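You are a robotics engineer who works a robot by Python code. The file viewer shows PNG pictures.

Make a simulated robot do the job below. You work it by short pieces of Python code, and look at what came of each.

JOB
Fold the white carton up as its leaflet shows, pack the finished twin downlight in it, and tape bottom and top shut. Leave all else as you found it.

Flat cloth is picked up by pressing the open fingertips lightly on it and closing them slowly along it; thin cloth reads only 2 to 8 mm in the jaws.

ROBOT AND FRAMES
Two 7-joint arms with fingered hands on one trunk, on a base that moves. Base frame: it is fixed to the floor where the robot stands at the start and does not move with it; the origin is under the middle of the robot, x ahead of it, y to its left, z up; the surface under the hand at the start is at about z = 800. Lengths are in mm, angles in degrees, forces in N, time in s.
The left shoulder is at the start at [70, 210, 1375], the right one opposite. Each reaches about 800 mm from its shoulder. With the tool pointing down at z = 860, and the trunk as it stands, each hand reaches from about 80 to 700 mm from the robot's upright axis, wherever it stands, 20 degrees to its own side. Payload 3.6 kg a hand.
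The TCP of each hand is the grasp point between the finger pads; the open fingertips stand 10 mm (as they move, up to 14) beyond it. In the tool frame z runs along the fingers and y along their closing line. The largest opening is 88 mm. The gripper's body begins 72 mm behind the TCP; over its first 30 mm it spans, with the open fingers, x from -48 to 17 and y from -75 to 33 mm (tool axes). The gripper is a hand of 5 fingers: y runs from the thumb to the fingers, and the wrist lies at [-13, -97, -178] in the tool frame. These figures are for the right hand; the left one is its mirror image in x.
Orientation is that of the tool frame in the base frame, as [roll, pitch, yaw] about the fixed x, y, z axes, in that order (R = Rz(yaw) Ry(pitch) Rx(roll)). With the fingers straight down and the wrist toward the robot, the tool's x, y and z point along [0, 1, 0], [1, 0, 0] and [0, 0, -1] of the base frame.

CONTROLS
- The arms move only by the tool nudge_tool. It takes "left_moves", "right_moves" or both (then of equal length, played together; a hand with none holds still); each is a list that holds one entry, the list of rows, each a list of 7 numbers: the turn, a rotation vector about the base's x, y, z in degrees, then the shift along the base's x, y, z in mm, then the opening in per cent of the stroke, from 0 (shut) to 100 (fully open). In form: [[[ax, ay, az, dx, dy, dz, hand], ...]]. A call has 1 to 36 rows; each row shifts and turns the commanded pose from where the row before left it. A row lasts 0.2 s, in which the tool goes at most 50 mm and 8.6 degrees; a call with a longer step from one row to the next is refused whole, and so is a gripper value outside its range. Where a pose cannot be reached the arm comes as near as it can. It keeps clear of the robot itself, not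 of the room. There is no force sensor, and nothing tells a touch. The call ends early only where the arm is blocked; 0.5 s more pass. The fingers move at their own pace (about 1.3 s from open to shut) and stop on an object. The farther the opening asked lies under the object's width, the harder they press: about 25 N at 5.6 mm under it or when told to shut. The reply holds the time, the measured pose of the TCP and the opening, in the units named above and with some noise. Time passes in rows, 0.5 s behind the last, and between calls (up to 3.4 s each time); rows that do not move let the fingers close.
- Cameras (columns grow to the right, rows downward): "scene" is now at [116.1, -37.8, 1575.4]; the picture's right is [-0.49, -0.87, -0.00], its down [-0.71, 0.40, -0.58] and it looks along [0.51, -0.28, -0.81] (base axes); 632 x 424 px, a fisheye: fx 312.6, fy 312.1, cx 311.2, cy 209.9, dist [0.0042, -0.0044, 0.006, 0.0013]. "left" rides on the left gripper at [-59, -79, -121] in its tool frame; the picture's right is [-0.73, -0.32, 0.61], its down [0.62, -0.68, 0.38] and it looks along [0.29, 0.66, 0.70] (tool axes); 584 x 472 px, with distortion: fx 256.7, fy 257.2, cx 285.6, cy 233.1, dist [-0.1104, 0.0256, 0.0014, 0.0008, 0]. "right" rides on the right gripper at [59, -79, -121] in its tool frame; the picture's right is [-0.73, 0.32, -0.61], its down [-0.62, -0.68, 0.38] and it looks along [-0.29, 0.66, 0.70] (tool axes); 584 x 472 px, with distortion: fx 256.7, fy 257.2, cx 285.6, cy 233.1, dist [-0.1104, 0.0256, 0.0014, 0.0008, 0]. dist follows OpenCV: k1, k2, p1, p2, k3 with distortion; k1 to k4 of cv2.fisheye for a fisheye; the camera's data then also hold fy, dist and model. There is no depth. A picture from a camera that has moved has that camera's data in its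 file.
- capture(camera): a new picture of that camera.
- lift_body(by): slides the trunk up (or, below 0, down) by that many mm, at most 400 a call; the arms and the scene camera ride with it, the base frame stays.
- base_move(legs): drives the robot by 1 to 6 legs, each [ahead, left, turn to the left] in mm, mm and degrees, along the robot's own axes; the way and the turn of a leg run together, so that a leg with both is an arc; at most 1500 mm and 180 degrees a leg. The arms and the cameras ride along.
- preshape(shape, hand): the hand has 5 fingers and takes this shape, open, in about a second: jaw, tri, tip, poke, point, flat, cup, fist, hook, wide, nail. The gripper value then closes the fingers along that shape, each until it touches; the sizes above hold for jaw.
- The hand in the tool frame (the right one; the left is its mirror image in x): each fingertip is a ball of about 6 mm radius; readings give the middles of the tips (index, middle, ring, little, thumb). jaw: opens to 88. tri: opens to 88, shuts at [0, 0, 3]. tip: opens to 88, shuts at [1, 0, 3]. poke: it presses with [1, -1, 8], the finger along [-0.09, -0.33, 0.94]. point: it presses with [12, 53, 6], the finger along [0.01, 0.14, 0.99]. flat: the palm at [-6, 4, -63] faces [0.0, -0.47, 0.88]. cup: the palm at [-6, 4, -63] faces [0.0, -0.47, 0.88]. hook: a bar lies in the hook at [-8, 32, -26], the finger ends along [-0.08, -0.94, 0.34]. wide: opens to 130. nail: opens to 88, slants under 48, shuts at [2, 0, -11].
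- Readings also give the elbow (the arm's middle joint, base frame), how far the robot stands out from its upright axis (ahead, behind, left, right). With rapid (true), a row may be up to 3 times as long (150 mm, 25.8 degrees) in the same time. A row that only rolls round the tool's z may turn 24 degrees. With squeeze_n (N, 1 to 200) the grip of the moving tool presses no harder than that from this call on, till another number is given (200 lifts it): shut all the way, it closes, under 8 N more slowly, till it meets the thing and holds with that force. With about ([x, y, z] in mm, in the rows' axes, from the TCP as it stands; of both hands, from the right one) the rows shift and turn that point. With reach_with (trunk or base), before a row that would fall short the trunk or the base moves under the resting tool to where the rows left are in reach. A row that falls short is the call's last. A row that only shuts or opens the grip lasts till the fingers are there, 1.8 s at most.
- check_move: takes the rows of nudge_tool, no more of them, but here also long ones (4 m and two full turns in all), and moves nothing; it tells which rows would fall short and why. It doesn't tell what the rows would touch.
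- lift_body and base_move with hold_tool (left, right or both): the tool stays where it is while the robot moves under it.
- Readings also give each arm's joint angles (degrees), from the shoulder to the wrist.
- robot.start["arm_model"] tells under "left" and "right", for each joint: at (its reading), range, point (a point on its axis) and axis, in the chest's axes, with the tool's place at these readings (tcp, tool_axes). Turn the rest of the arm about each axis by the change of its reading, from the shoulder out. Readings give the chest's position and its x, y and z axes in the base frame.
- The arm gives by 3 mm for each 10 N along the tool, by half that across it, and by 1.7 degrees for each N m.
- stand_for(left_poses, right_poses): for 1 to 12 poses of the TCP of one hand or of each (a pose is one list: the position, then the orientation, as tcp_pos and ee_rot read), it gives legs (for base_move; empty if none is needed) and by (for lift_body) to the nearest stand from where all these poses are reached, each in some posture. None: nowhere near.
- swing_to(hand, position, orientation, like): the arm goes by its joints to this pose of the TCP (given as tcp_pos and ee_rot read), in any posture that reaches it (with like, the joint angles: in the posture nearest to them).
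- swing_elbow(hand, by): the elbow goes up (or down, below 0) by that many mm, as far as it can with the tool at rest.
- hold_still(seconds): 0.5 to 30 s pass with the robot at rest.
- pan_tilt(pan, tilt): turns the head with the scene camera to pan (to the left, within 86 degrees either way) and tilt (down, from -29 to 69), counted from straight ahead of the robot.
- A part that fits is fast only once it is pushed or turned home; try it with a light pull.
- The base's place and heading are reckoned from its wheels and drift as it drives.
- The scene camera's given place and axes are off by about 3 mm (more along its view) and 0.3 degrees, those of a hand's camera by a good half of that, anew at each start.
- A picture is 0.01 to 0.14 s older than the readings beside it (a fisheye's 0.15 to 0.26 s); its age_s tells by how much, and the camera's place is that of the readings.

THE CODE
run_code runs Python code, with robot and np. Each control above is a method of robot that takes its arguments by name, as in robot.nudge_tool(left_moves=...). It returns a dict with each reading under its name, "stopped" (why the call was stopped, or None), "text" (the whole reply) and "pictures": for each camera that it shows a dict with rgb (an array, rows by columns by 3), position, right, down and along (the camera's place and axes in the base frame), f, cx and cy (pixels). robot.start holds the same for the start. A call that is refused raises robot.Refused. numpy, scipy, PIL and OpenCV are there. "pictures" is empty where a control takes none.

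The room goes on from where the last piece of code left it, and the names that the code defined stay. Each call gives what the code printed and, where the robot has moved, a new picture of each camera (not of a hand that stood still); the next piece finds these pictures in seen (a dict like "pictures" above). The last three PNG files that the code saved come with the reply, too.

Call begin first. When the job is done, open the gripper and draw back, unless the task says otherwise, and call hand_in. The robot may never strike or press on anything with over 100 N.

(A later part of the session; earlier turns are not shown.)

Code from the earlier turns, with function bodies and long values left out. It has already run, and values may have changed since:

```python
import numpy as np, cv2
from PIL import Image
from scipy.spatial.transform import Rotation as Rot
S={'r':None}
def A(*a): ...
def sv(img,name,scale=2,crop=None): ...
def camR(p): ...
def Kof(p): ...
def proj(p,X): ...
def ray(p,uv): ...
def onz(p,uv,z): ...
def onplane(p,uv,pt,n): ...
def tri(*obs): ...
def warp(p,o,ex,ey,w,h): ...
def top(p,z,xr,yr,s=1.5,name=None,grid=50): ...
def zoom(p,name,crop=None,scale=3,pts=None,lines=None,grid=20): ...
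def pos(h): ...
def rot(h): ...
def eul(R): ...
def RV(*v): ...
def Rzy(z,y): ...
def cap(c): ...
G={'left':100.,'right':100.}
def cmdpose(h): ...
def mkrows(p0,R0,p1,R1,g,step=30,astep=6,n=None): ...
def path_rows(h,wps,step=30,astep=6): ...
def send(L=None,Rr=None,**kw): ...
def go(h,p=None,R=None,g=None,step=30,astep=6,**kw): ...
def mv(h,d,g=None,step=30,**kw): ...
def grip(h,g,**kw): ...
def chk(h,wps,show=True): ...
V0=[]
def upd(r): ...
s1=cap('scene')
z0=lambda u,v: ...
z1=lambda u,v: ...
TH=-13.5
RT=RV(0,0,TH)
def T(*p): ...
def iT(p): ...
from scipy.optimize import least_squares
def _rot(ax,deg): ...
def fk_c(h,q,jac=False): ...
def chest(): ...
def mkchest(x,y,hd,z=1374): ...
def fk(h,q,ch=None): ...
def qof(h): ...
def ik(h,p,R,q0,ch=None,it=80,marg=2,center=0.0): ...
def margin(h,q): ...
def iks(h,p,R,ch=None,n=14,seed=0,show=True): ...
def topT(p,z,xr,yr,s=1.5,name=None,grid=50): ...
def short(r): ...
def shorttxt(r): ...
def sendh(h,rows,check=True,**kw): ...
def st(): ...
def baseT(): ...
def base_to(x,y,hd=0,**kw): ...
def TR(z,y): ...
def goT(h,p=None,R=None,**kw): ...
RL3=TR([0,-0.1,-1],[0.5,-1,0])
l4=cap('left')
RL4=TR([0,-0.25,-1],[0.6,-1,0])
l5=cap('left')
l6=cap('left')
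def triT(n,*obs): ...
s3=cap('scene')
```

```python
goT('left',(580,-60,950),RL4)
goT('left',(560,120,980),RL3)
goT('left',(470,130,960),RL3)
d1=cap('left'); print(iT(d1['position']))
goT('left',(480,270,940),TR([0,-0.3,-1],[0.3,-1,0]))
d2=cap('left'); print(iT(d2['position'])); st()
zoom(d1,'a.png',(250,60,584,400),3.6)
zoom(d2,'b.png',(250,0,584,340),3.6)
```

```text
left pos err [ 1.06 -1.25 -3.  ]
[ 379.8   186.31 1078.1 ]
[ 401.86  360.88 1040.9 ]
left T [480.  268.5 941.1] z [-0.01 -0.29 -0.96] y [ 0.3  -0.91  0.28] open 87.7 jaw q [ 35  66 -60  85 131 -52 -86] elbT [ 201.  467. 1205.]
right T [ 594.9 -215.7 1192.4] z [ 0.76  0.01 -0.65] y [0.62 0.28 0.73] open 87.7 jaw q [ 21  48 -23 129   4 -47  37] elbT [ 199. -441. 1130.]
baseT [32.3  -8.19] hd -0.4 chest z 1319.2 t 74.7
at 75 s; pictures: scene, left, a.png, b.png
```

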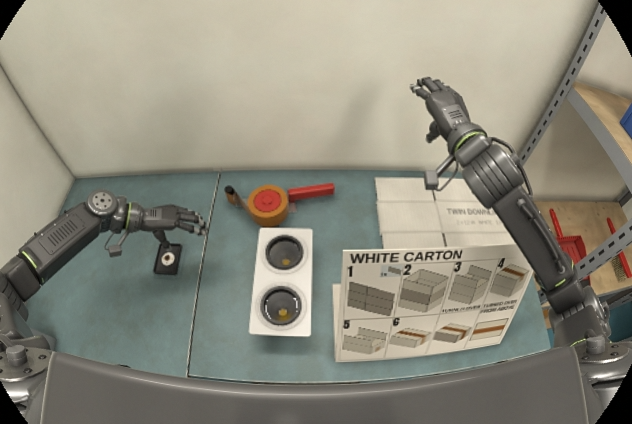

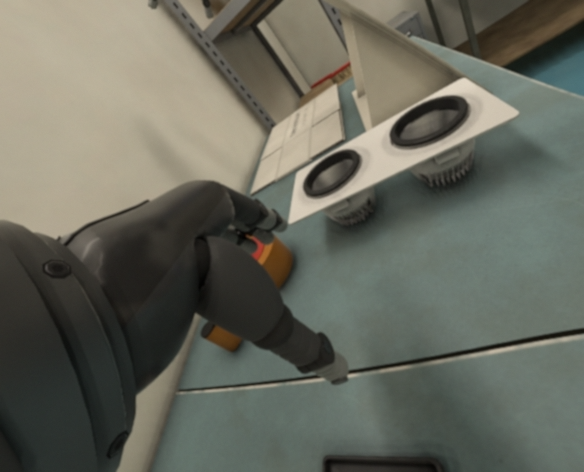

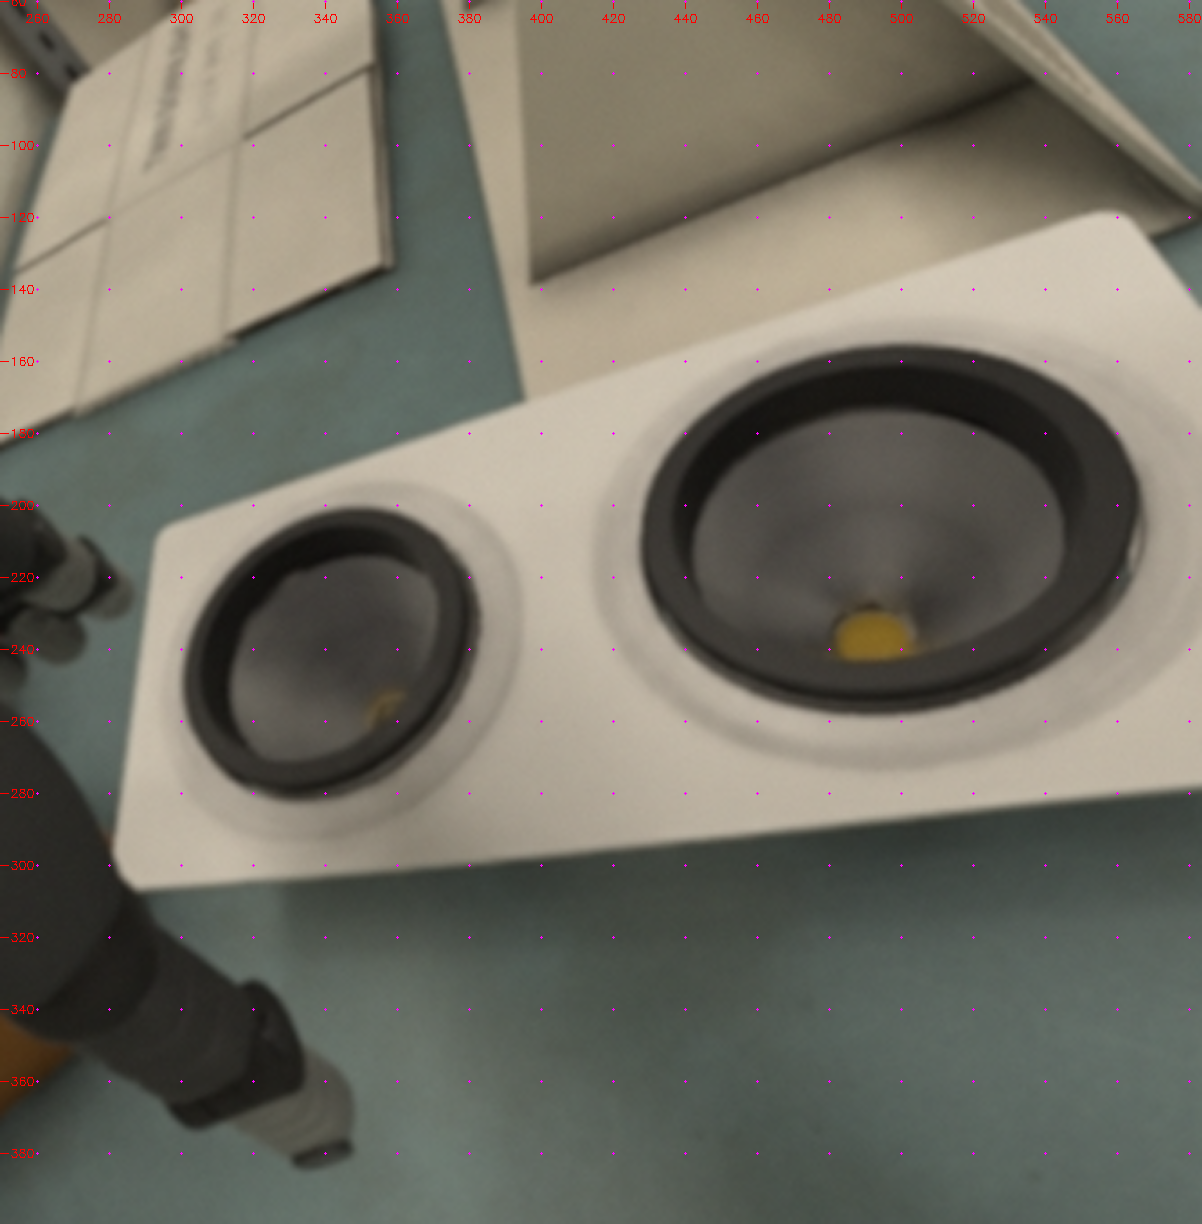

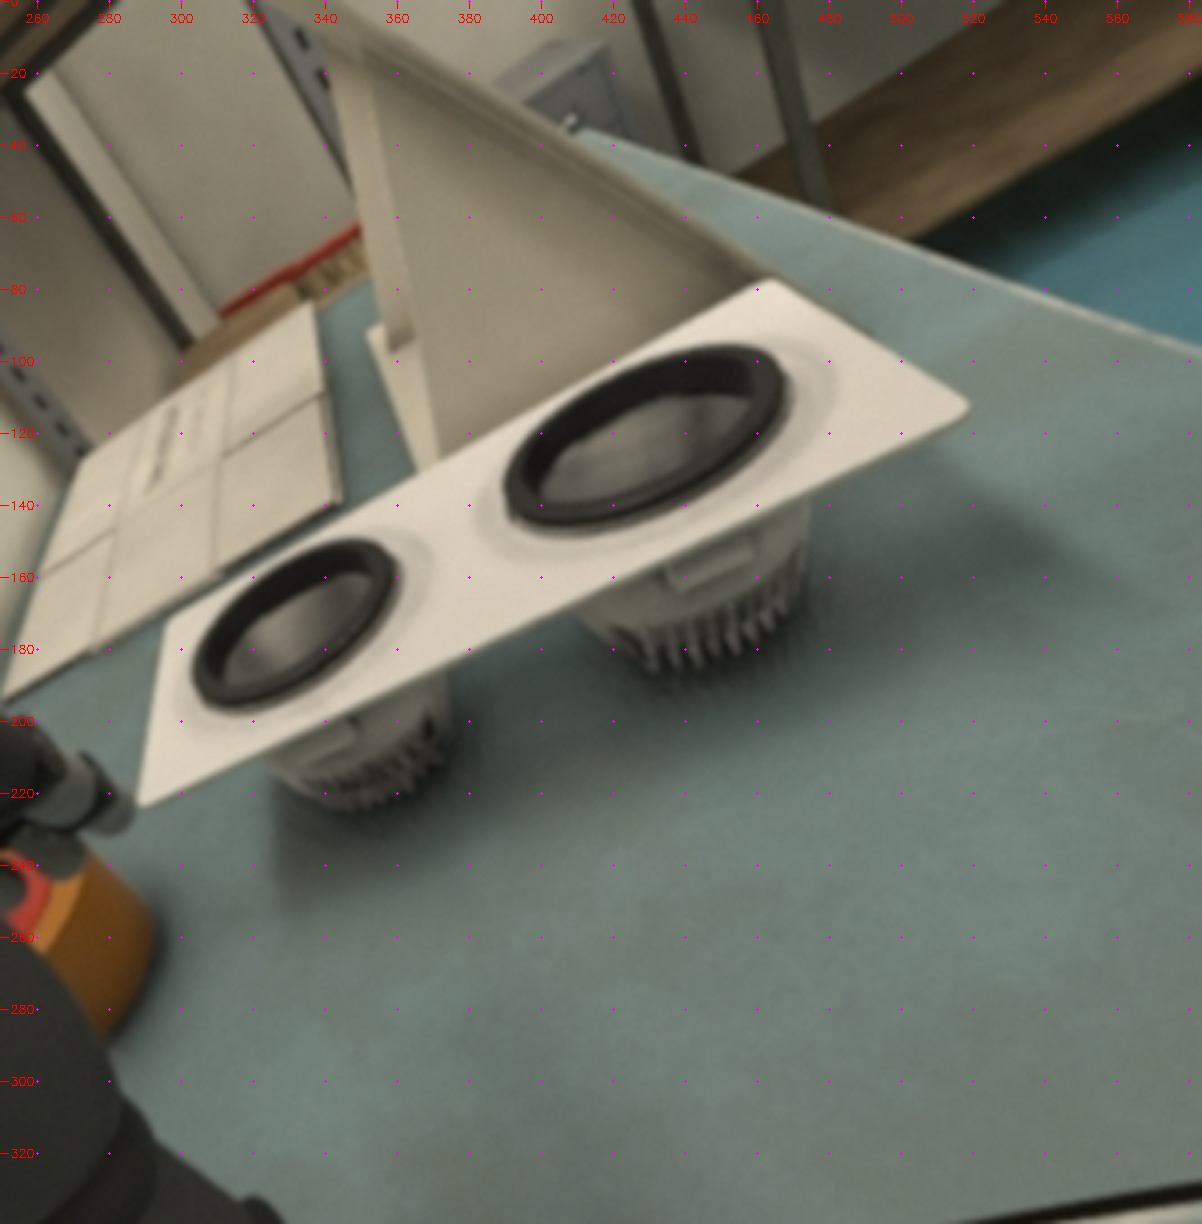

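```python
triT('BR',(d1,(293.2,206)),(d2,(295.5,171)),(l4,(327.5,192)))
triT('BL',(d2,(287,225)),(l4,(321,302)))
triT('FR',(d1,(559,116.5)),(d2,(464,76)))
ims=[topT(p,870,(270,570),(-30,160),3,None,grid=20) for p in (d1,d2,s3)]
Image.fromarray(np.hstack(ims)).save('a.png')
# table height from the seam between the two benches / black tray
print(iT(onz(s3,[(154,274),(179,273),(182,244),(159,244)],805)))
```

```text
BR [548.2 -18.  875.6] [0.6 0.7 0.3]
BL [553.3 113.  874.6] [0.4 0.4]
FR [284.9 -10.3 873.9] [0.1 0.1]
[[448.35 407.74 805.  ]
 [455.66 332.97 805.  ]
 [542.65 341.92 805.  ]
 [540.54 414.73 805.  ]]
at 75 s; pictures: a.png
```

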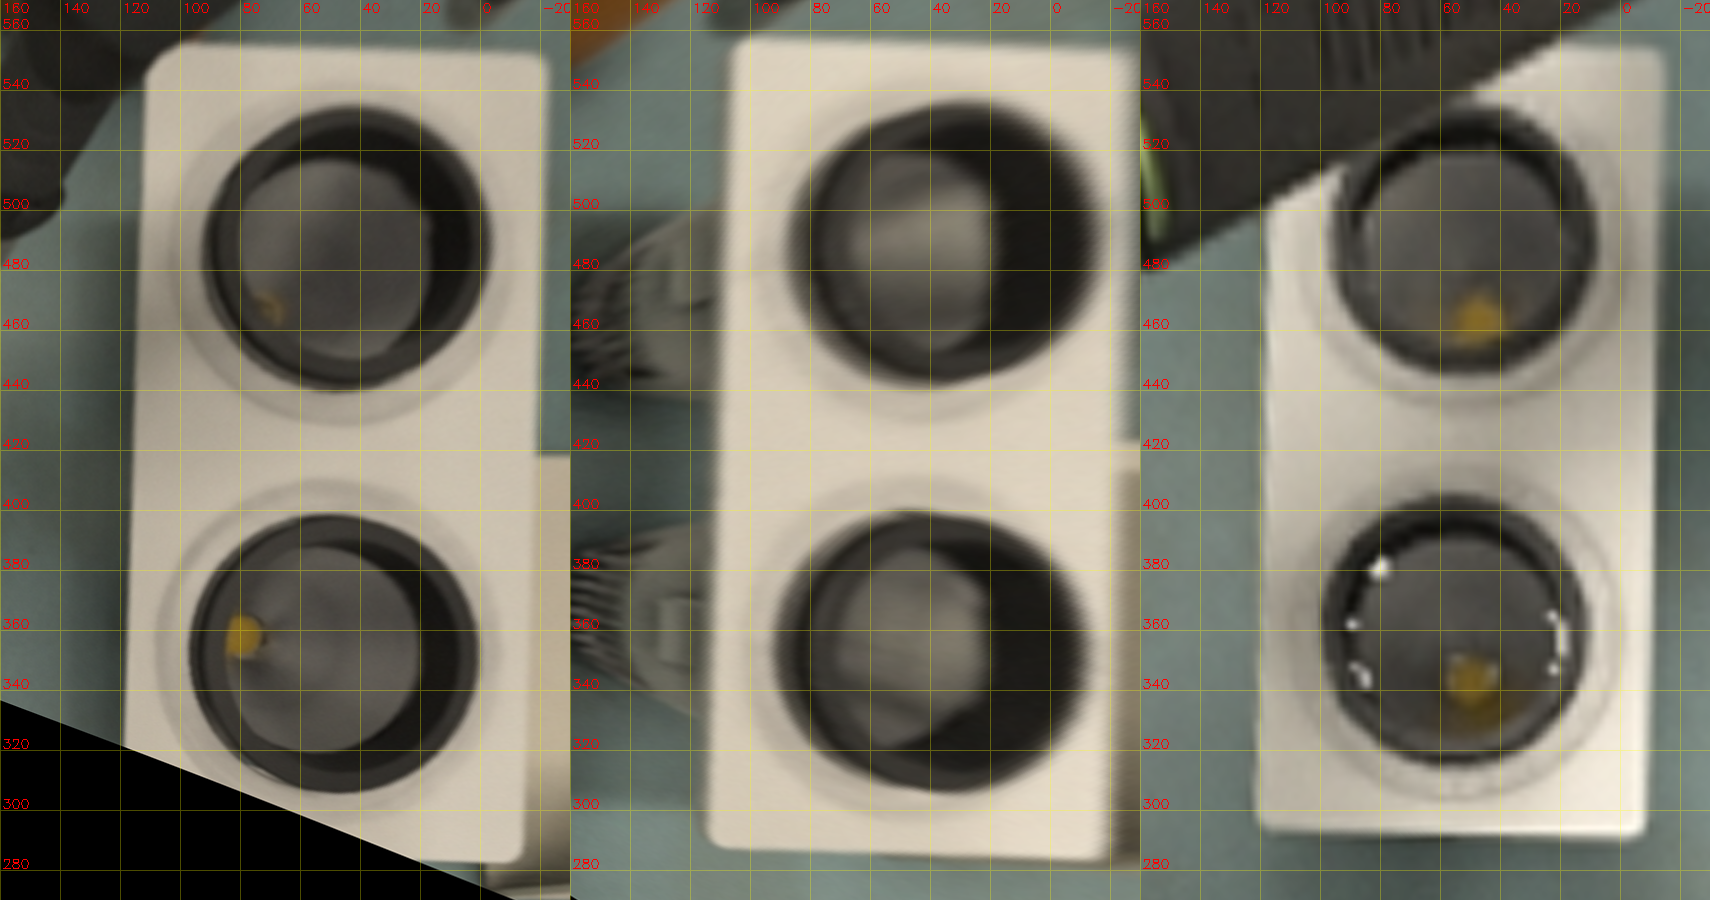

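```python
a=zoom(V0[1],None,(360,0,632,400),2.6); b=zoom(s1,None,(440,0,632,400),2.6)
Image.fromarray(np.hstack([a,b])).save('a.png')
```

```text
at 75 s; pictures: a.png
```

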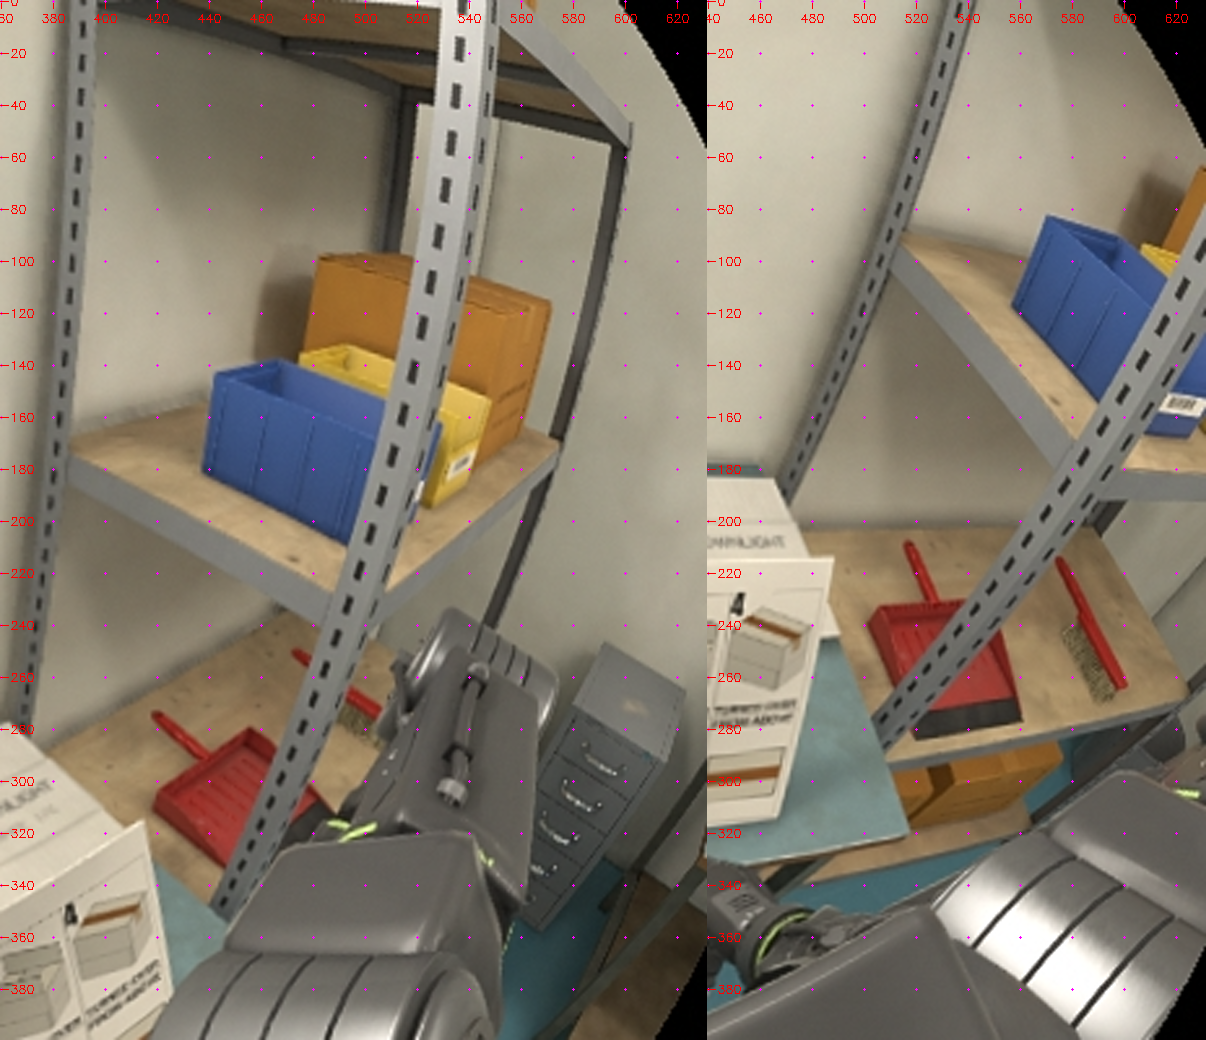

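```python
triT('shelf back-left top',(V0[1],(387,174)),(s1,(514,91)))
triT('shelf front-left top (rear of post)',(V0[1],(488.5,228)),(s1,(582,171)))
triT('shelf front (right of post)',(V0[1],(509,226)),(s1,(600,180)))
triT('shelf beam bottom',(V0[1],(483,243)),(s1,(574,181)))
h5=r'''
def TR(z,y): return RT@Rzy(z,y)
def goT(h,p=None,R=None,**kw): return go(h,None if p is None else T(*p),R,**kw)
def chT(x,y,hd=0,z=1374):
    p=T(x,y,z);return p,RV(0,0,hd+TH)
# hand spheres in the tool frame (right hand): centre, radius
HS=[((-13,-97,-178),48),((-13,-70,-140),40),((-13,-45,-105),36),((-13,-15,-75),32),((-13,15,-55),28),((59,-79,-121),20),((30,-75,-130),12)]
def arm_spheres(h,q,ch=None):
    p,R,pts=fk(h,q,ch);out=[]
    for t in np.linspace(0,1,6): out.append((pts[1]*(1-t)+pts[3]*t,62,'upper'))
    for t in np.linspace(0,1,7)[1:]: out.append((pts[3]*(1-t)+pts[5]*t,48,'fore'))
    for c,r in HS:
        c=np.array(c,float)
        if h=='left': c[0]*=-1
        out.append((p+R@c,r,'cam' if r<=20 else 'hand'))
    return out
def dbox(p,lo,hi):
    lo=np.array(lo,float);hi=np.array(hi,float);d=np.maximum(lo-p,p-hi)
    return np.linalg.norm(np.maximum(d,0))+min(d.max(),0)
OBS={'table':((192,-655,700),(812,280,802)),'tableL':((-1500,280,700),(812,905,802)),'wall':((812,-2000,0),(900,2000,3000)),
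     'post':((290,-730,0),(340,-680,2000)),'post2':((765,-730,0),(812,-680,2000)),'shelf':((290,-1600,1150),(812,-680,1210)),'boxesL':((-700,690,800),(200,905,1000))}
LEAF={'dx':0.,'dy':0.}
def dleaf(p):
    x=p[0]-LEAF['dx'];y=p[1]-LEAF['dy'];z=p[2]
    ds=[(x-242)*-0.86+(z-807)*0.51, x-432, z-1066, (x-398)*0.99+(z-1063)*0.13]
    d2=max(ds)
    if z>1066 and x>394-(z-1066)*1.7: d2=np.hypot(x-396,z-1064) if x<430+(z-1064)*8 else d2
    dy=max(-480-y,y+58)
    return np.hypot(max(d2,0),max(dy,0))+min(max(d2,dy),0)
def clear(h,q,ch=None,extra={}):
    best={}
    for c,r,n in arm_spheres(h,q,ch):
        c=iT(c);ds={k:dbox(c,*b)-r for k,b in {**OBS,**extra}.items()};ds['leaf']=dleaf(c)-r
        for k,d in ds.items():
            if k not in best or d<best[k][0]: best[k]=(d,n)
    return sorted([(round(d),k,n) for k,(d,n) in best.items()])
def sim(h,wps,ch=None,q0=None,extra={},show=True,step=25):
    q=qof(h) if q0 is None else np.array(q0,float)
    p,R,_=fk(h,q,ch);res=[]
    for w in wps:
        p1=p if w[0] is None else T(*w[0]);R1=R if w[1] is None else w[1]
        rv=Rot.from_matrix(R1@R.T).as_rotvec(degrees=True);n=int(max(1,np.ceil(np.linalg.norm(p1-p)/step),np.ceil(np.linalg.norm(rv)/6)))
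        worst=(999,);me=0;mm=999
        for i in range(1,n+1):
            q,e=ik(h,p+(p1-p)*i/n,RV(rv*i/n)@R,q,ch,it=30);me=max(me,e);mm=min(mm,margin(h,q))
            c=clear(h,q,ch,extra)[0]
            if c[0]<worst[0]: worst=c
        p,R=p1,R1;res.append((q.copy(),me,worst,mm))
        if show: print(np.round(iT(p)).astype(int),'q',np.round(q).astype(int),'err',round(me,1),'m',round(mm),'elb',np.round(iT(fk(h,q,ch)[2][3])).astype(int),'clr',worst)
    return res
def shape(h,s):
    r=upd(robot.preshape(shape=s,hand=h));G[h]=100.;return r
def tips(h): return iT(pos(h)+np.array(S['r'][h+'_fingertips'],float)@rot(h).T)
'''
open('h5.py','w').write(h5); exec(h5)
s4=cap('scene'); im=zoom(s4,None,None,2.2,grid=0)
for h in('left','right'):
    for c,r,n in arm_spheres(h,qof(h)):
        uv=proj(s4,c)[0];d=np.linalg.norm(c-s4['position'])
        if d>r*1.5: cv2.circle(im,(int(uv[0]*2.2),int(uv[1]*2.2)),int(np.arcsin(r/d)*312*2.2),(0,255,0),1)
Image.fromarray(im).save('a.png')
print(clear('left',qof('left')),clear('right',qof('right')))
```

```text
shelf back-left top [ 725.6 -670.4 1250.2] [1.6 1.6]
shelf front-left top (rear of post) [ 389.3 -714.  1224. ] [1.7 1.7]
shelf front (right of post) [ 352.1 -756.6 1232.3] [4.1 4.1]
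shelf beam bottom [ 381.2 -692.3 1194.6] [1.2 1.2]
[(166, 'table', 'hand'), (166, 'tableL', 'hand'), (236, 'boxesL', 'upper'), (288, 'wall', 'hand'), (319, 'leaf', 'hand'), (841, 'post', 'upper'), (847, 'shelf', 'upper'), (967, 'post2', 'hand')] [(105, 'leaf', 'fore'), (196, 'post', 'upper'), (197, 'shelf', 'upper'), (221, 'wall', 'hand'), (265, 'table', 'upper'), (472, 'post2', 'hand'), (590, 'tableL', 'cam'), (900, 'boxesL', 'upper')]
at 75 s; pictures: a.png
```

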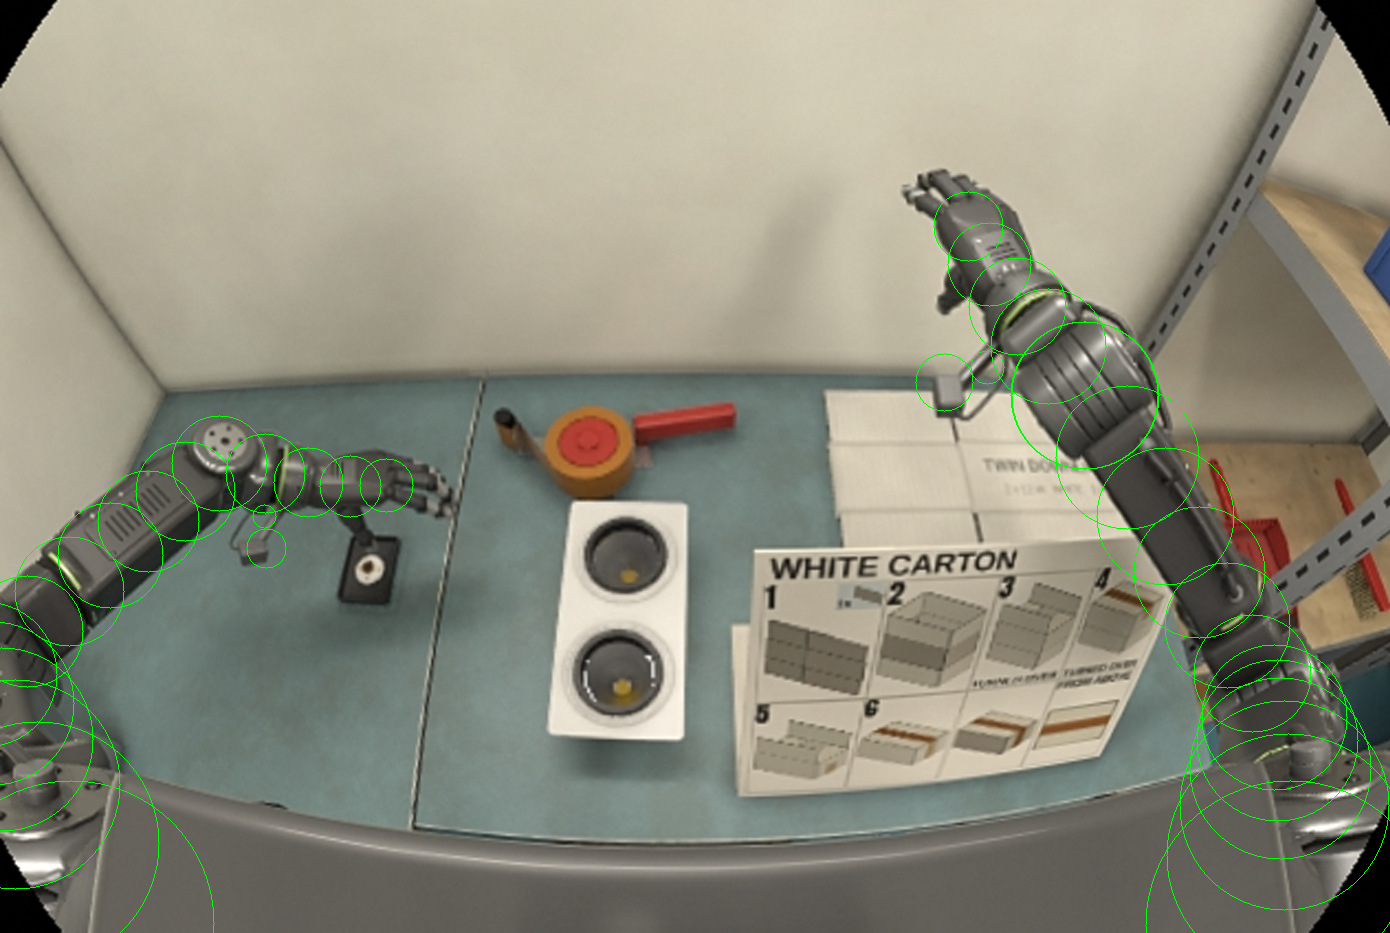

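```python
OBS['post']=((330,-750,0),(395,-685,2000));OBS['shelf']=((330,-1600,1185),(812,-685,1240));OBS['post2']=((740,-750,0),(812,-680,2000))
r=shape('left','wide'); print(r['left_fingertips'],r['left_opening'])
RDL=TR([0,0,-1],[-0.025,-1,0])
sim('left',[((415,60,960),RDL),((415,50,875),RDL)])
goT('left',(415,55,950),RDL); st(); print(tips('left'))
d3=cap('left'); s5=cap('scene')
zoom(d3,'a.png',None,2.4)
```

```text
[[-4.9, 69.1, -9.8], [9.2, 68.7, -9.8], [22.5, 68.2, -10.2], [37.8, 62.4, -28.9], [0.5, -69.7, -11.8]] 127.2
[415  60 960] q [ 52  47 -79 114  79 -52 -34] err 0.0 m 29 elb [ 287  408 1181] clr (77, 'leaf', 'hand')
[415  50 875] q [ 45  41 -82 101  76 -44 -41] err 0.0 m 31 elb [ 284  383 1145] clr (65, 'leaf', 'hand')
left T [413.9  56.5 950.8] z [ 0.01  0.01 -1.  ] y [-0.03 -1.   -0.01] open 129.8 wide q [ 50  47 -78 113  77 -52 -34] elbT [ 284.  401. 1176.]
right T [ 595.1 -217.  1192.3] z [ 0.76  0.01 -0.65] y [0.62 0.28 0.73] open 87.7 jaw q [ 21  48 -23 129   3 -47  37] elbT [ 199. -441. 1130.]
baseT [32.3  -8.19] hd -0.4 chest z 1321.2 t 77.8
[[407.12 -13.22 962.91]
 [420.38 -14.91 961.77]
 [435.03 -16.46 963.94]
 [450.3  -10.81 984.26]
 [415.29 127.59 965.17]]
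at 78 s; pictures: scene, left, a.png
```

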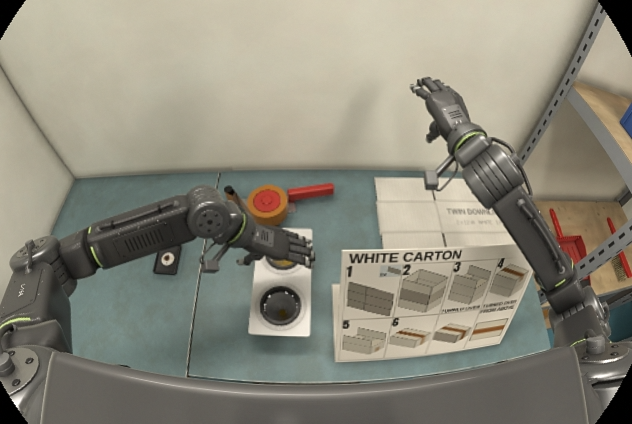

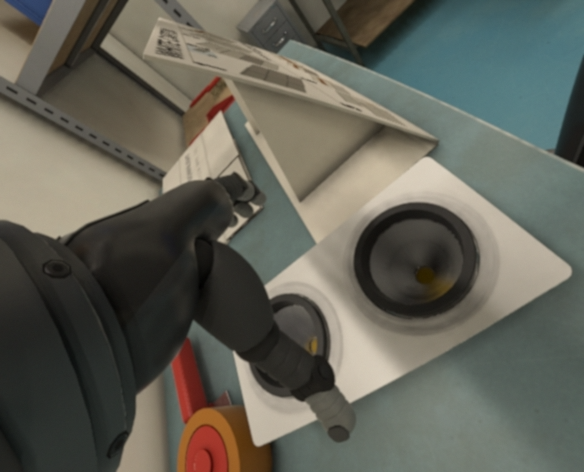

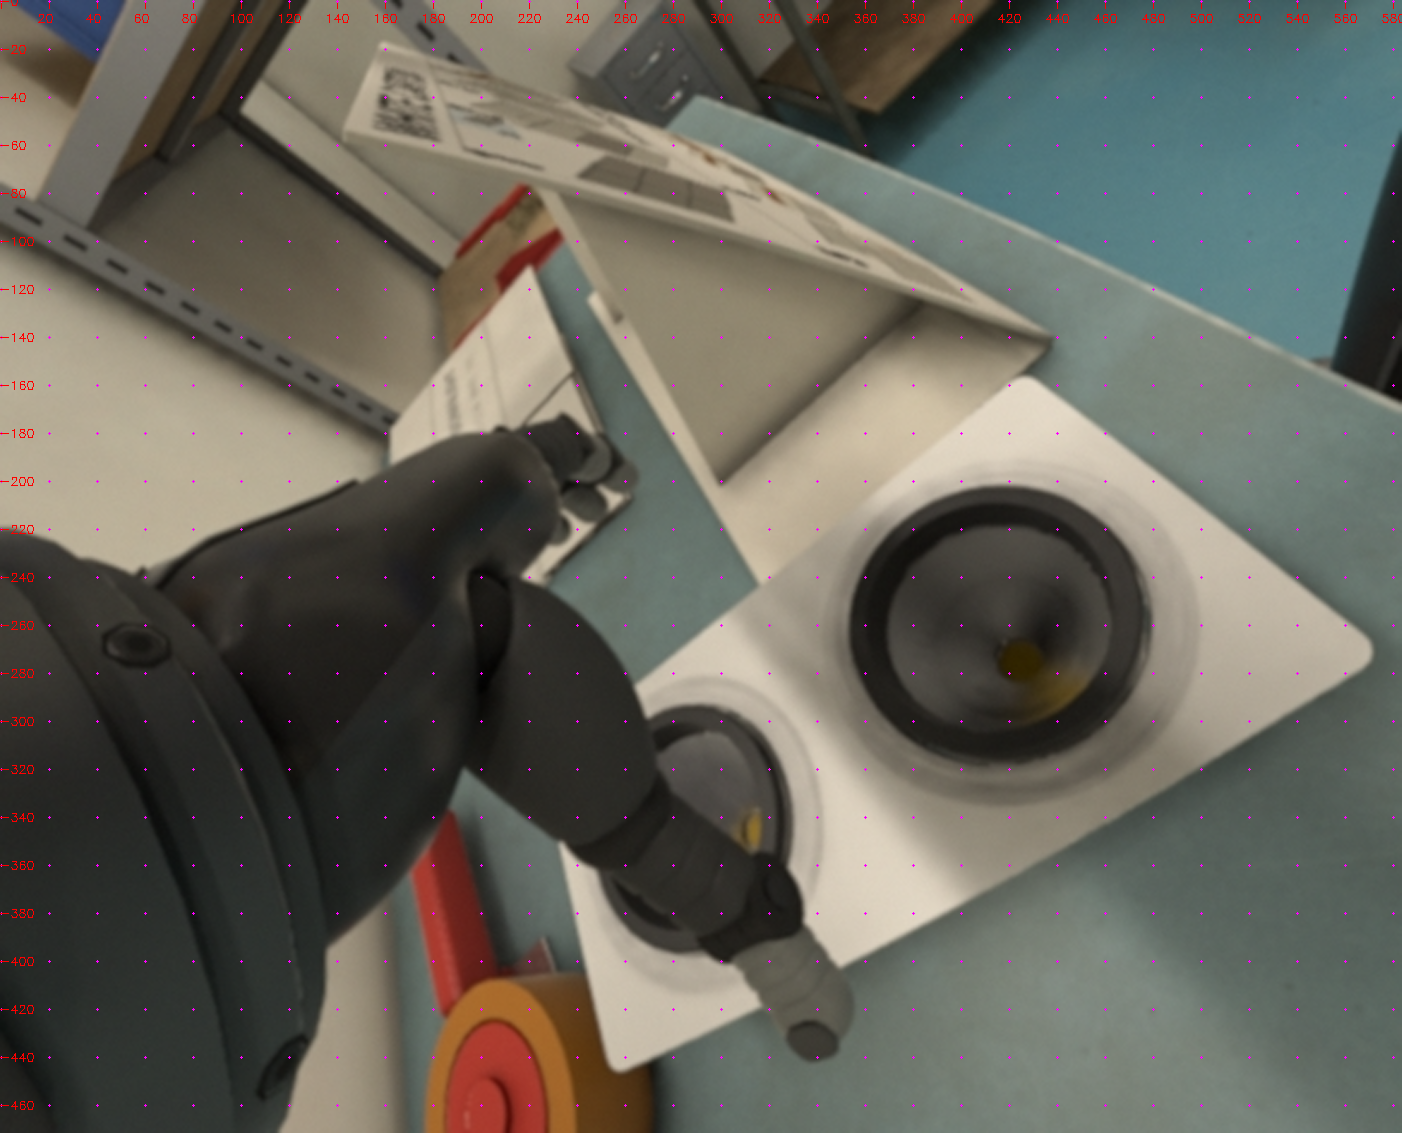

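```python
from scipy.ndimage import map_coordinates
def edge_pts(p,a,b,n=20,rng=6,t0=0.1,t1=0.9):
    """a,b: T-frame 3D ends of a guessed edge. returns subpixel edge pixels"""
    g=p['rgb'].astype(float);out=[]
    for t in np.linspace(t0,t1,n):
        X=T(*(np.array(a)*(1-t)+np.array(b)*t));X2=T(*(np.array(a)*(1-t-.01)+np.array(b)*(t+.01)))
        u,u2=proj(p,[X,X2]);d=(u2-u)/np.linalg.norm(u2-u);nn=A(-d[1],d[0])
        s=np.arange(-rng,rng+.01,0.25);q=u+s[:,None]*nn
        if q.min()<1 or q[:,0].max()>g.shape[1]-2 or q[:,1].max()>g.shape[0]-2: continue
        v=np.stack([np.mean([map_coordinates(g[...,c],[q[:,1]+k*d[1],q[:,0]+k*d[0]],order=1) for k in(-1,0,1)],0) for c in range(3)],1)
        gr=np.linalg.norm(v[4:]-v[:-4],axis=1);i=np.argmax(gr)
        if gr[i]<8 or i<3 or i>len(gr)-4: continue
        w=gr[i-3:i+4]**2;out.append(u+((s[2:-2][i-3:i+4]*w).sum()/w.sum())*nn)
    return np.array(out)
def rect(c):
    x,y,z,a,L,W=c;u=A(np.cos(np.radians(a)),np.sin(np.radians(a)),0);v=A(-u[1],u[0],0);o=A(x,y,z)
    return [o+u*L/2+v*W/2,o+u*L/2-v*W/2,o-u*L/2-v*W/2,o-u*L/2+v*W/2]
def fit_edges(model,c0,views,edges,it=2,rng=6,prior=None,n=20):
    c=np.array(c0,float)
    for k in range(it):
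        P_=model(c);data=[]
        for p,es in zip(views,edges):
            for i,j in es:
                e=edge_pts(p,P_[i],P_[j],n=n,rng=rng if k==0 else max(3,rng/2))
                if len(e): data.append((iT(p['position']),iT(ray(p,e)),i,j))
        def res(c):
            P_=model(c);r=[]
            for o,d,i,j in data:
                nn=np.cross(P_[i]-o,P_[j]-o);nn/=np.linalg.norm(nn);r.append(d@nn*270)
            if prior is not None: r.append((c-np.array(c0))*prior)
            return np.concatenate(r)
        so=least_squares(res,c,loss='cauchy',f_scale=0.7);c=so.x
    print('fit',c.round(1),'med res',np.median(np.abs(so.fun)).round(2),len(so.fun));return c
E4=[(0,1),(1,2),(2,3),(3,0)]
cDL=fit_edges(rect,(418,51,875,1.5,262,131),[d1,d2,d3,l4,l5],[E4]*5)
c_=fit_edges(rect,cDL,[s4],[E4],prior=A(0,0,0,0,10,10))
P_=[T(*p) for p in rect(cDL)]
zoom(d3,'a.png',(200,130,584,472),3.5,lines=[(P_[i],P_[j]) for i,j in E4],pts=[T(*t) for t in tips('left')])
```

```text
fit [419.3  51.8 874.6  -1.9 263.6 130.9] med res 0.21 240
fit [424.4  53.9 870.1  -1.3 263.6 130.9] med res 0.15 86
at 78 s; pictures: a.png
```

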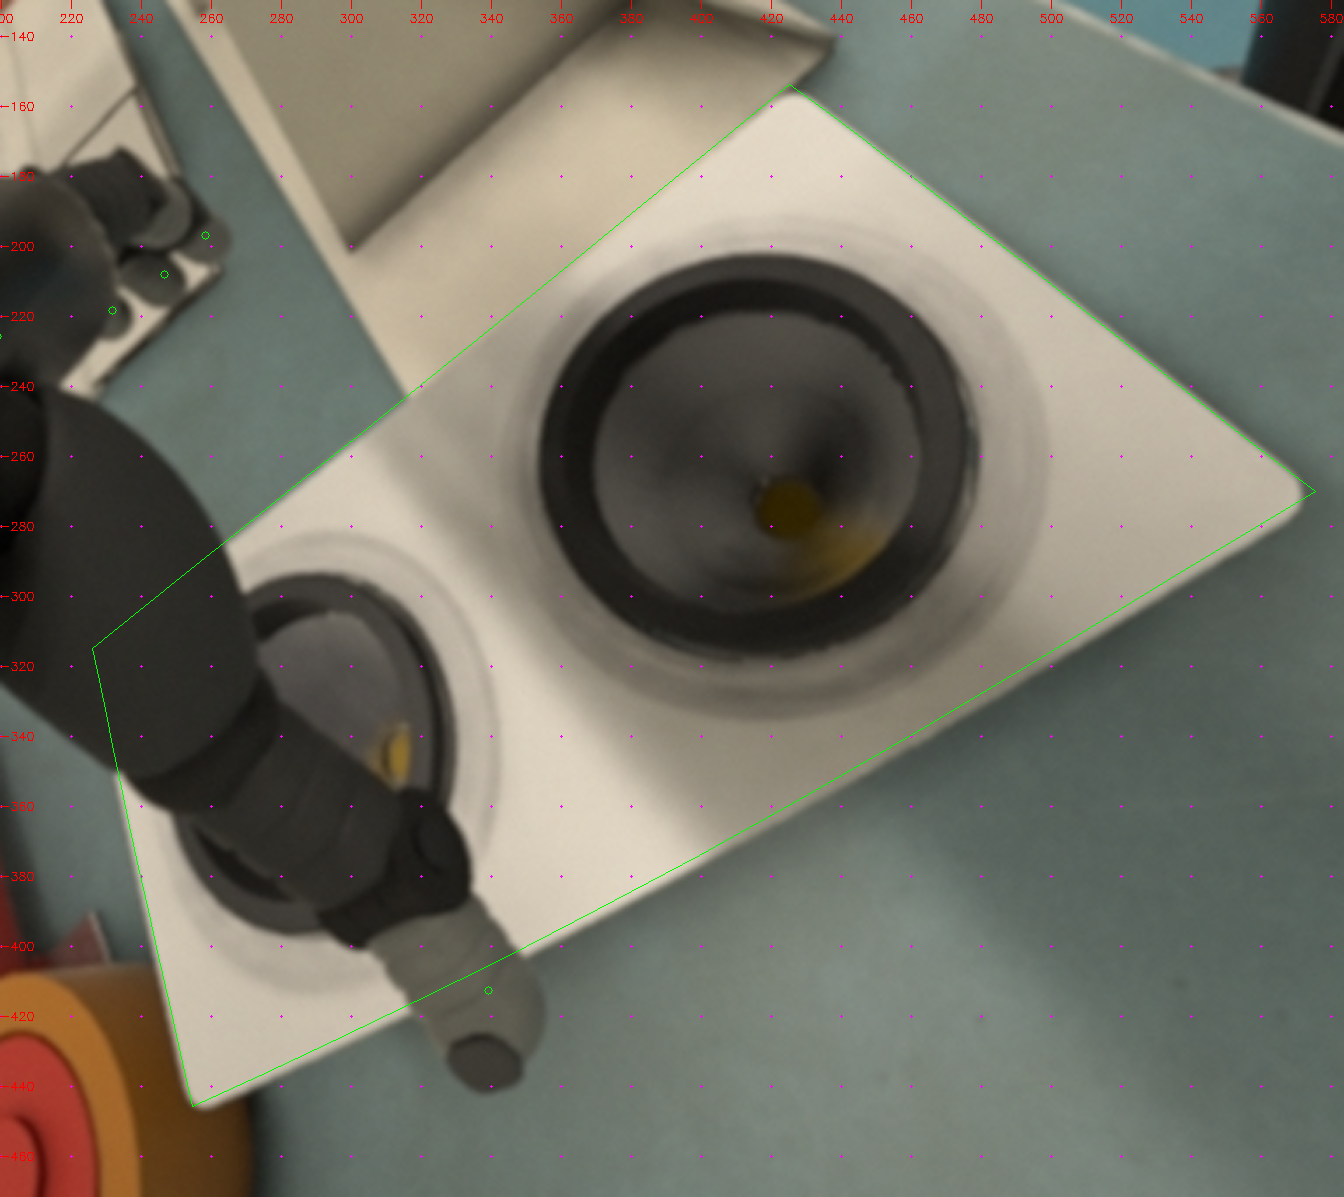

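```python
RS=TR([-0.424,-0.8,-0.424],[0.56,-0.594,0.56])
res=sim('left',[((430,90,1120),RDL),((400,0,1260),RS)])
```

```text
[ 430   90 1120] q [ 66  54 -66 121  97 -68 -29] err 0.0 m 13 elb [ 294  433 1249] clr (80, 'leaf', 'hand')
[ 400    0 1260] q [ 48  53 -51 124 136 -33 -15] err 0.0 m 15 elb [ 267  433 1200] clr (157, 'leaf', 'hand')
at 78 s; pictures: none, as the robot has not moved
```

```python
goT('left',(430,90,1120),RDL); goT('left',(400,0,1260),RS)
upd(robot.pan_tilt(pan=3,tilt=45))
def prof(h,p,label,x=0,s=2.2):
    R=rot(h);o=pos(h)+R@A(x,-130,-170)
    im=warp(p,o,R[:,1]/s,R[:,2]/s,int(240*s),int(200*s)).copy()
    for y in range(-120,111,20):
        for z in range(-160,31,20): cv2.circle(im,(int((y+130)*s),int((z+170)*s)),2 if (y==0 or z==0) else 1,(255,0,0) if (y==0 or z==0) else (255,255,0),-1)
    for t in S['r'][h+'_fingertips']: cv2.circle(im,(int((t[1]+130)*s),int((t[2]+170)*s)),int(6*s),(0,255,0),1)
    cv2.putText(im,label,(5,20),0,0.7,(255,0,0),2);return im
ims=[]
for sh,gs in [('wide',[100,85]),('jaw',[100,50,25,0]),('hook',[100,50,0]),('flat',[100]),('nail',[50]),('poke',[100])]:
    shape('left',sh)
    for g in gs:
        grip('left',g); upd(robot.hold_still(seconds=0.5)); p=cap('scene'); ims.append(prof('left',p,f'{sh} {g}'))
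        print(sh,g,S['r']['left_opening'],np.round(S['r']['left_fingertips']).astype(int).tolist())
Image.fromarray(np.vstack([np.hstack(ims[0:3]),np.hstack(ims[3:6])])).save('a.png')
Image.fromarray(np.vstack([np.hstack(ims[6:9]),np.hstack(ims[9:12])])).save('b.png')
```

```text
wide 100 129.8 [[-5, 70, -12], [9, 71, -11], [23, 72, -13], [39, 66, -34], [-1, -71, -14]]
wide 85 110.0 [[-5, 61, -5], [9, 61, -3], [23, 61, -5], [37, 58, -24], [1, -60, -5]]
jaw 100 88.3 [[-5, 50, 3], [9, 50, 3], [23, 51, 0], [36, 47, -16], [0, -51, 1]]
jaw 50 44.1 [[-4, 28, 4], [9, 28, 2], [23, 28, 1], [36, 31, -10], [0, -29, 2]]
jaw 25 21.6 [[-5, 17, 3], [9, 17, 4], [22, 19, 1], [36, 18, -10], [0, -18, 3]]
jaw 0 0.0 [[-6, -1, 3], [6, 2, 2], [22, 2, 0], [36, 4, -10], [0, 2, 0]]
hook 100 39.8 [[-6, 28, -14], [9, 32, -9], [24, 26, -13], [39, 19, -25], [-42, 41, -35]]
hook 50 20.0 [[-6, 10, -29], [8, 10, -25], [23, 7, -29], [37, 3, -38], [-41, 41, -34]]
hook 0 0.1 [[-7, 2, -50], [8, 1, -49], [23, 0, -51], [37, -1, -55], [-33, 44, -35]]
flat 100 0.0 [[-10, 81, -21], [8, 88, -17], [26, 79, -17], [45, 62, -28], [-34, 47, -39]]
nail 50 44.0 [[-1, 28, -11], [8, -3, -41], [21, -6, -47], [31, -6, -52], [0, -28, -12]]
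poke 100 0.1 [[-2, 0, 3], [8, -3, -39], [21, -6, -47], [30, -7, -52], [-4, -4, -34]]
at 110 s; pictures: scene, left, a.png, b.png
```

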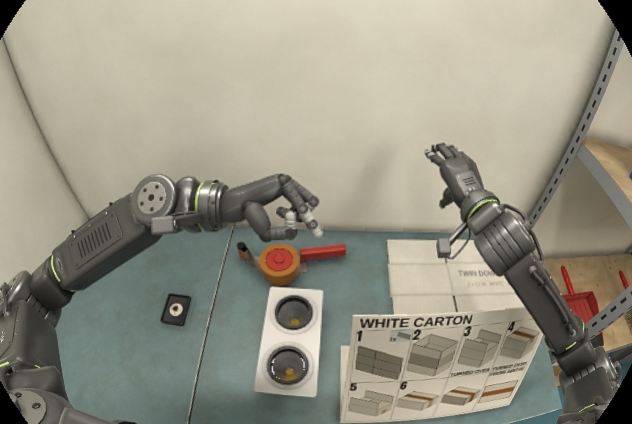

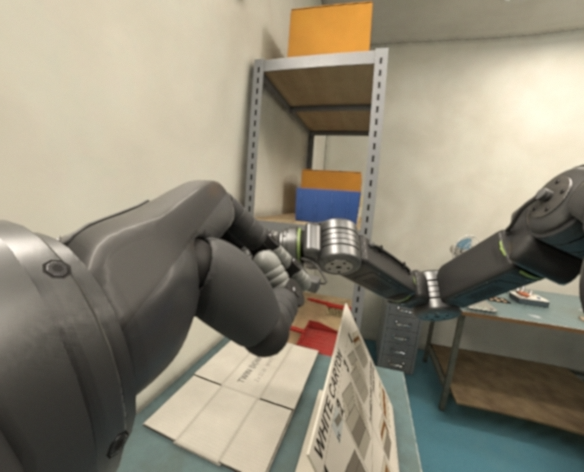

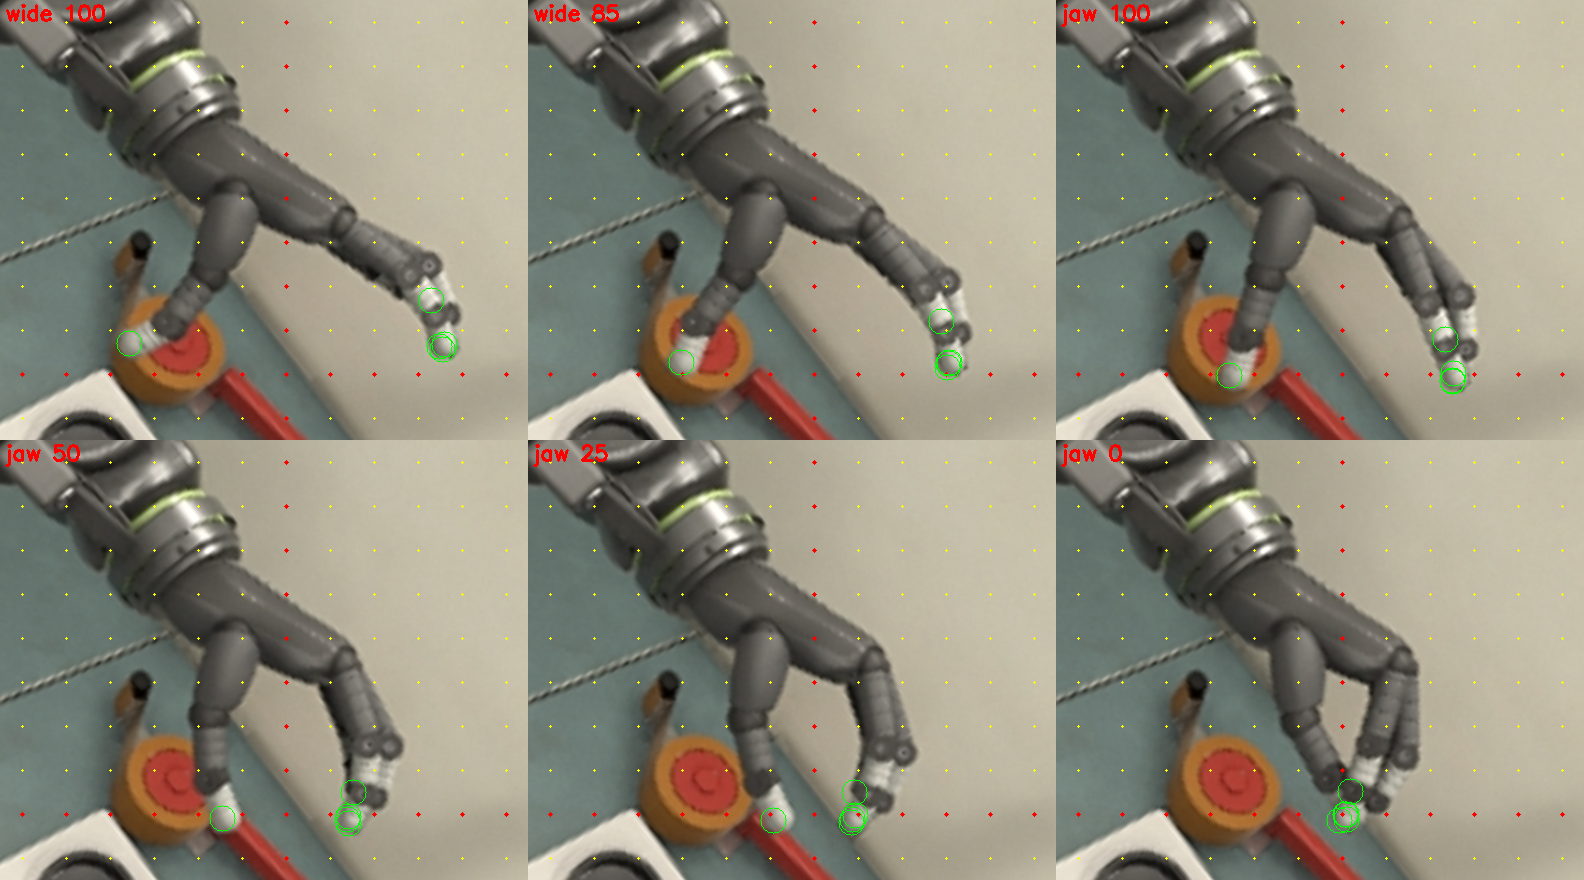

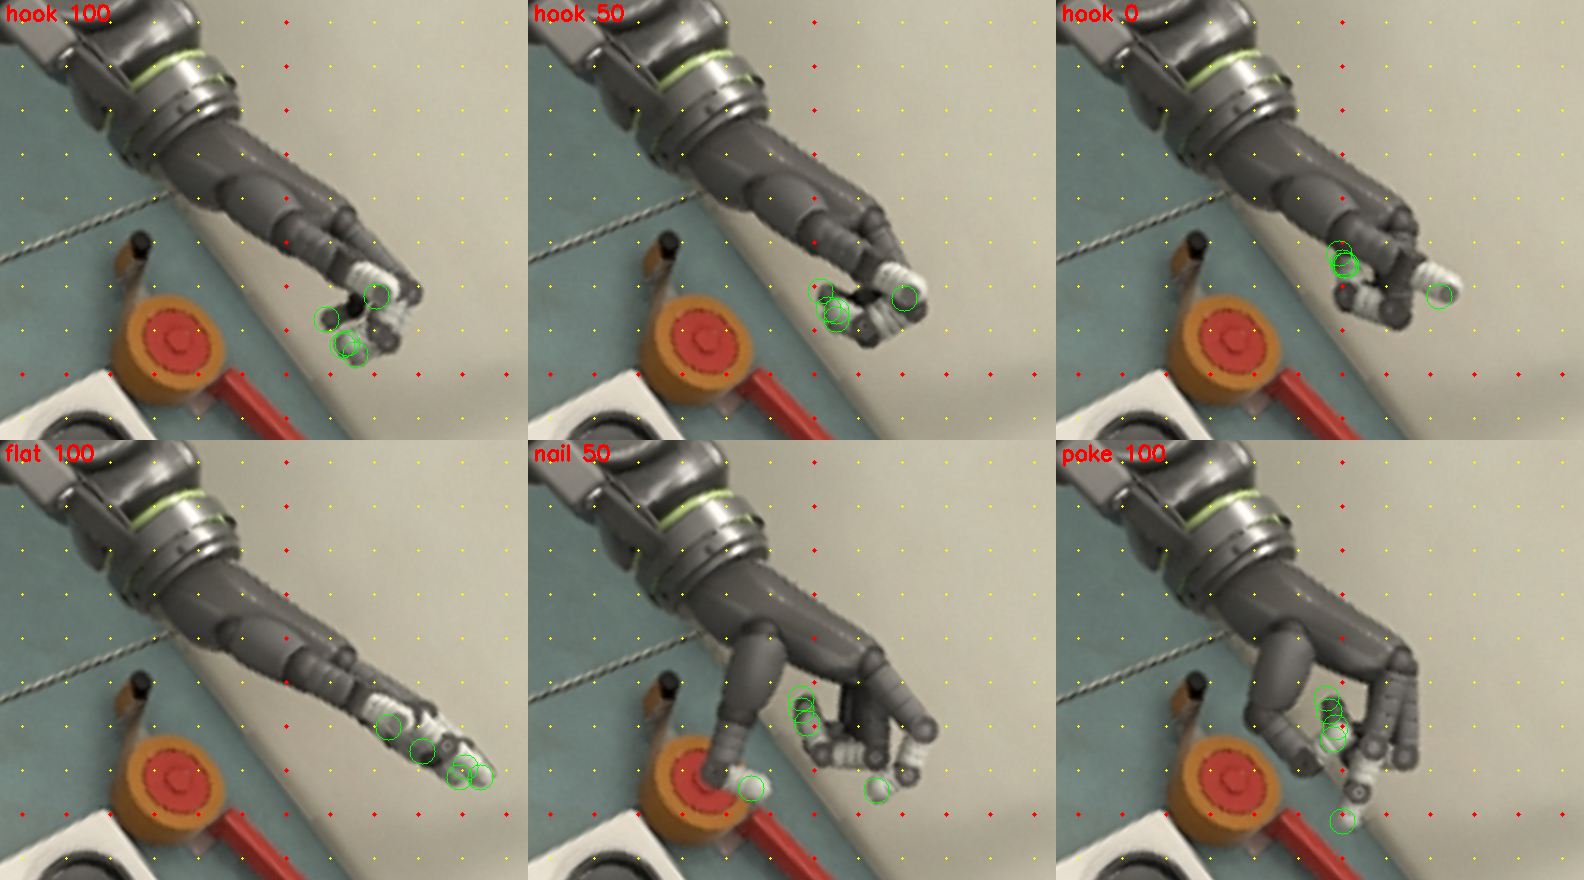

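```python
shape('left','tri'); grip('left',85); print(S['r']['left_fingertips'])
RW=RV(0,0,-1.9)@TR([0,0,-1],[1,0,0])
RWm=TR([0,-0.1,-1],[0.7,-0.7,0])
res=sim('left',[((430,90,1150),RDL),((430,80,1000),RWm),((419,54,920),RW),((419,54,872),RW)])
im=topT(d3,877,(290,480),(-20,125),6,'a.png',grid=10)
```

```text
[[-6.6, 41.1, 3.8], [6.9, 43.4, 3.2], [21.4, -5.5, -46.6], [30.5, -7.1, -52.3], [0.2, -44.1, 2.7]]
[ 430   90 1150] q [ 70  54 -65 122 101 -70 -27] err 0.0 m 11 elb [ 300  433 1264] clr (171, 'leaf', 'hand')
[ 430   80 1000] q [ 46  56 -73 130  41 -51  33] err 0.0 m 14 elb [ 250  440 1191] clr (123, 'leaf', 'hand')
[419  54 920] q [  75   28 -124  122   18  -79  116] err 0.0 m 2 elb [ 373  324 1234] clr (47, 'leaf', 'cam')
[419  54 872] q [  70   26 -126  114   13  -75  118] err 0.0 m 4 elb [ 367  313 1206] clr (37, 'leaf', 'cam')
at 112 s; pictures: scene, left, a.png
```

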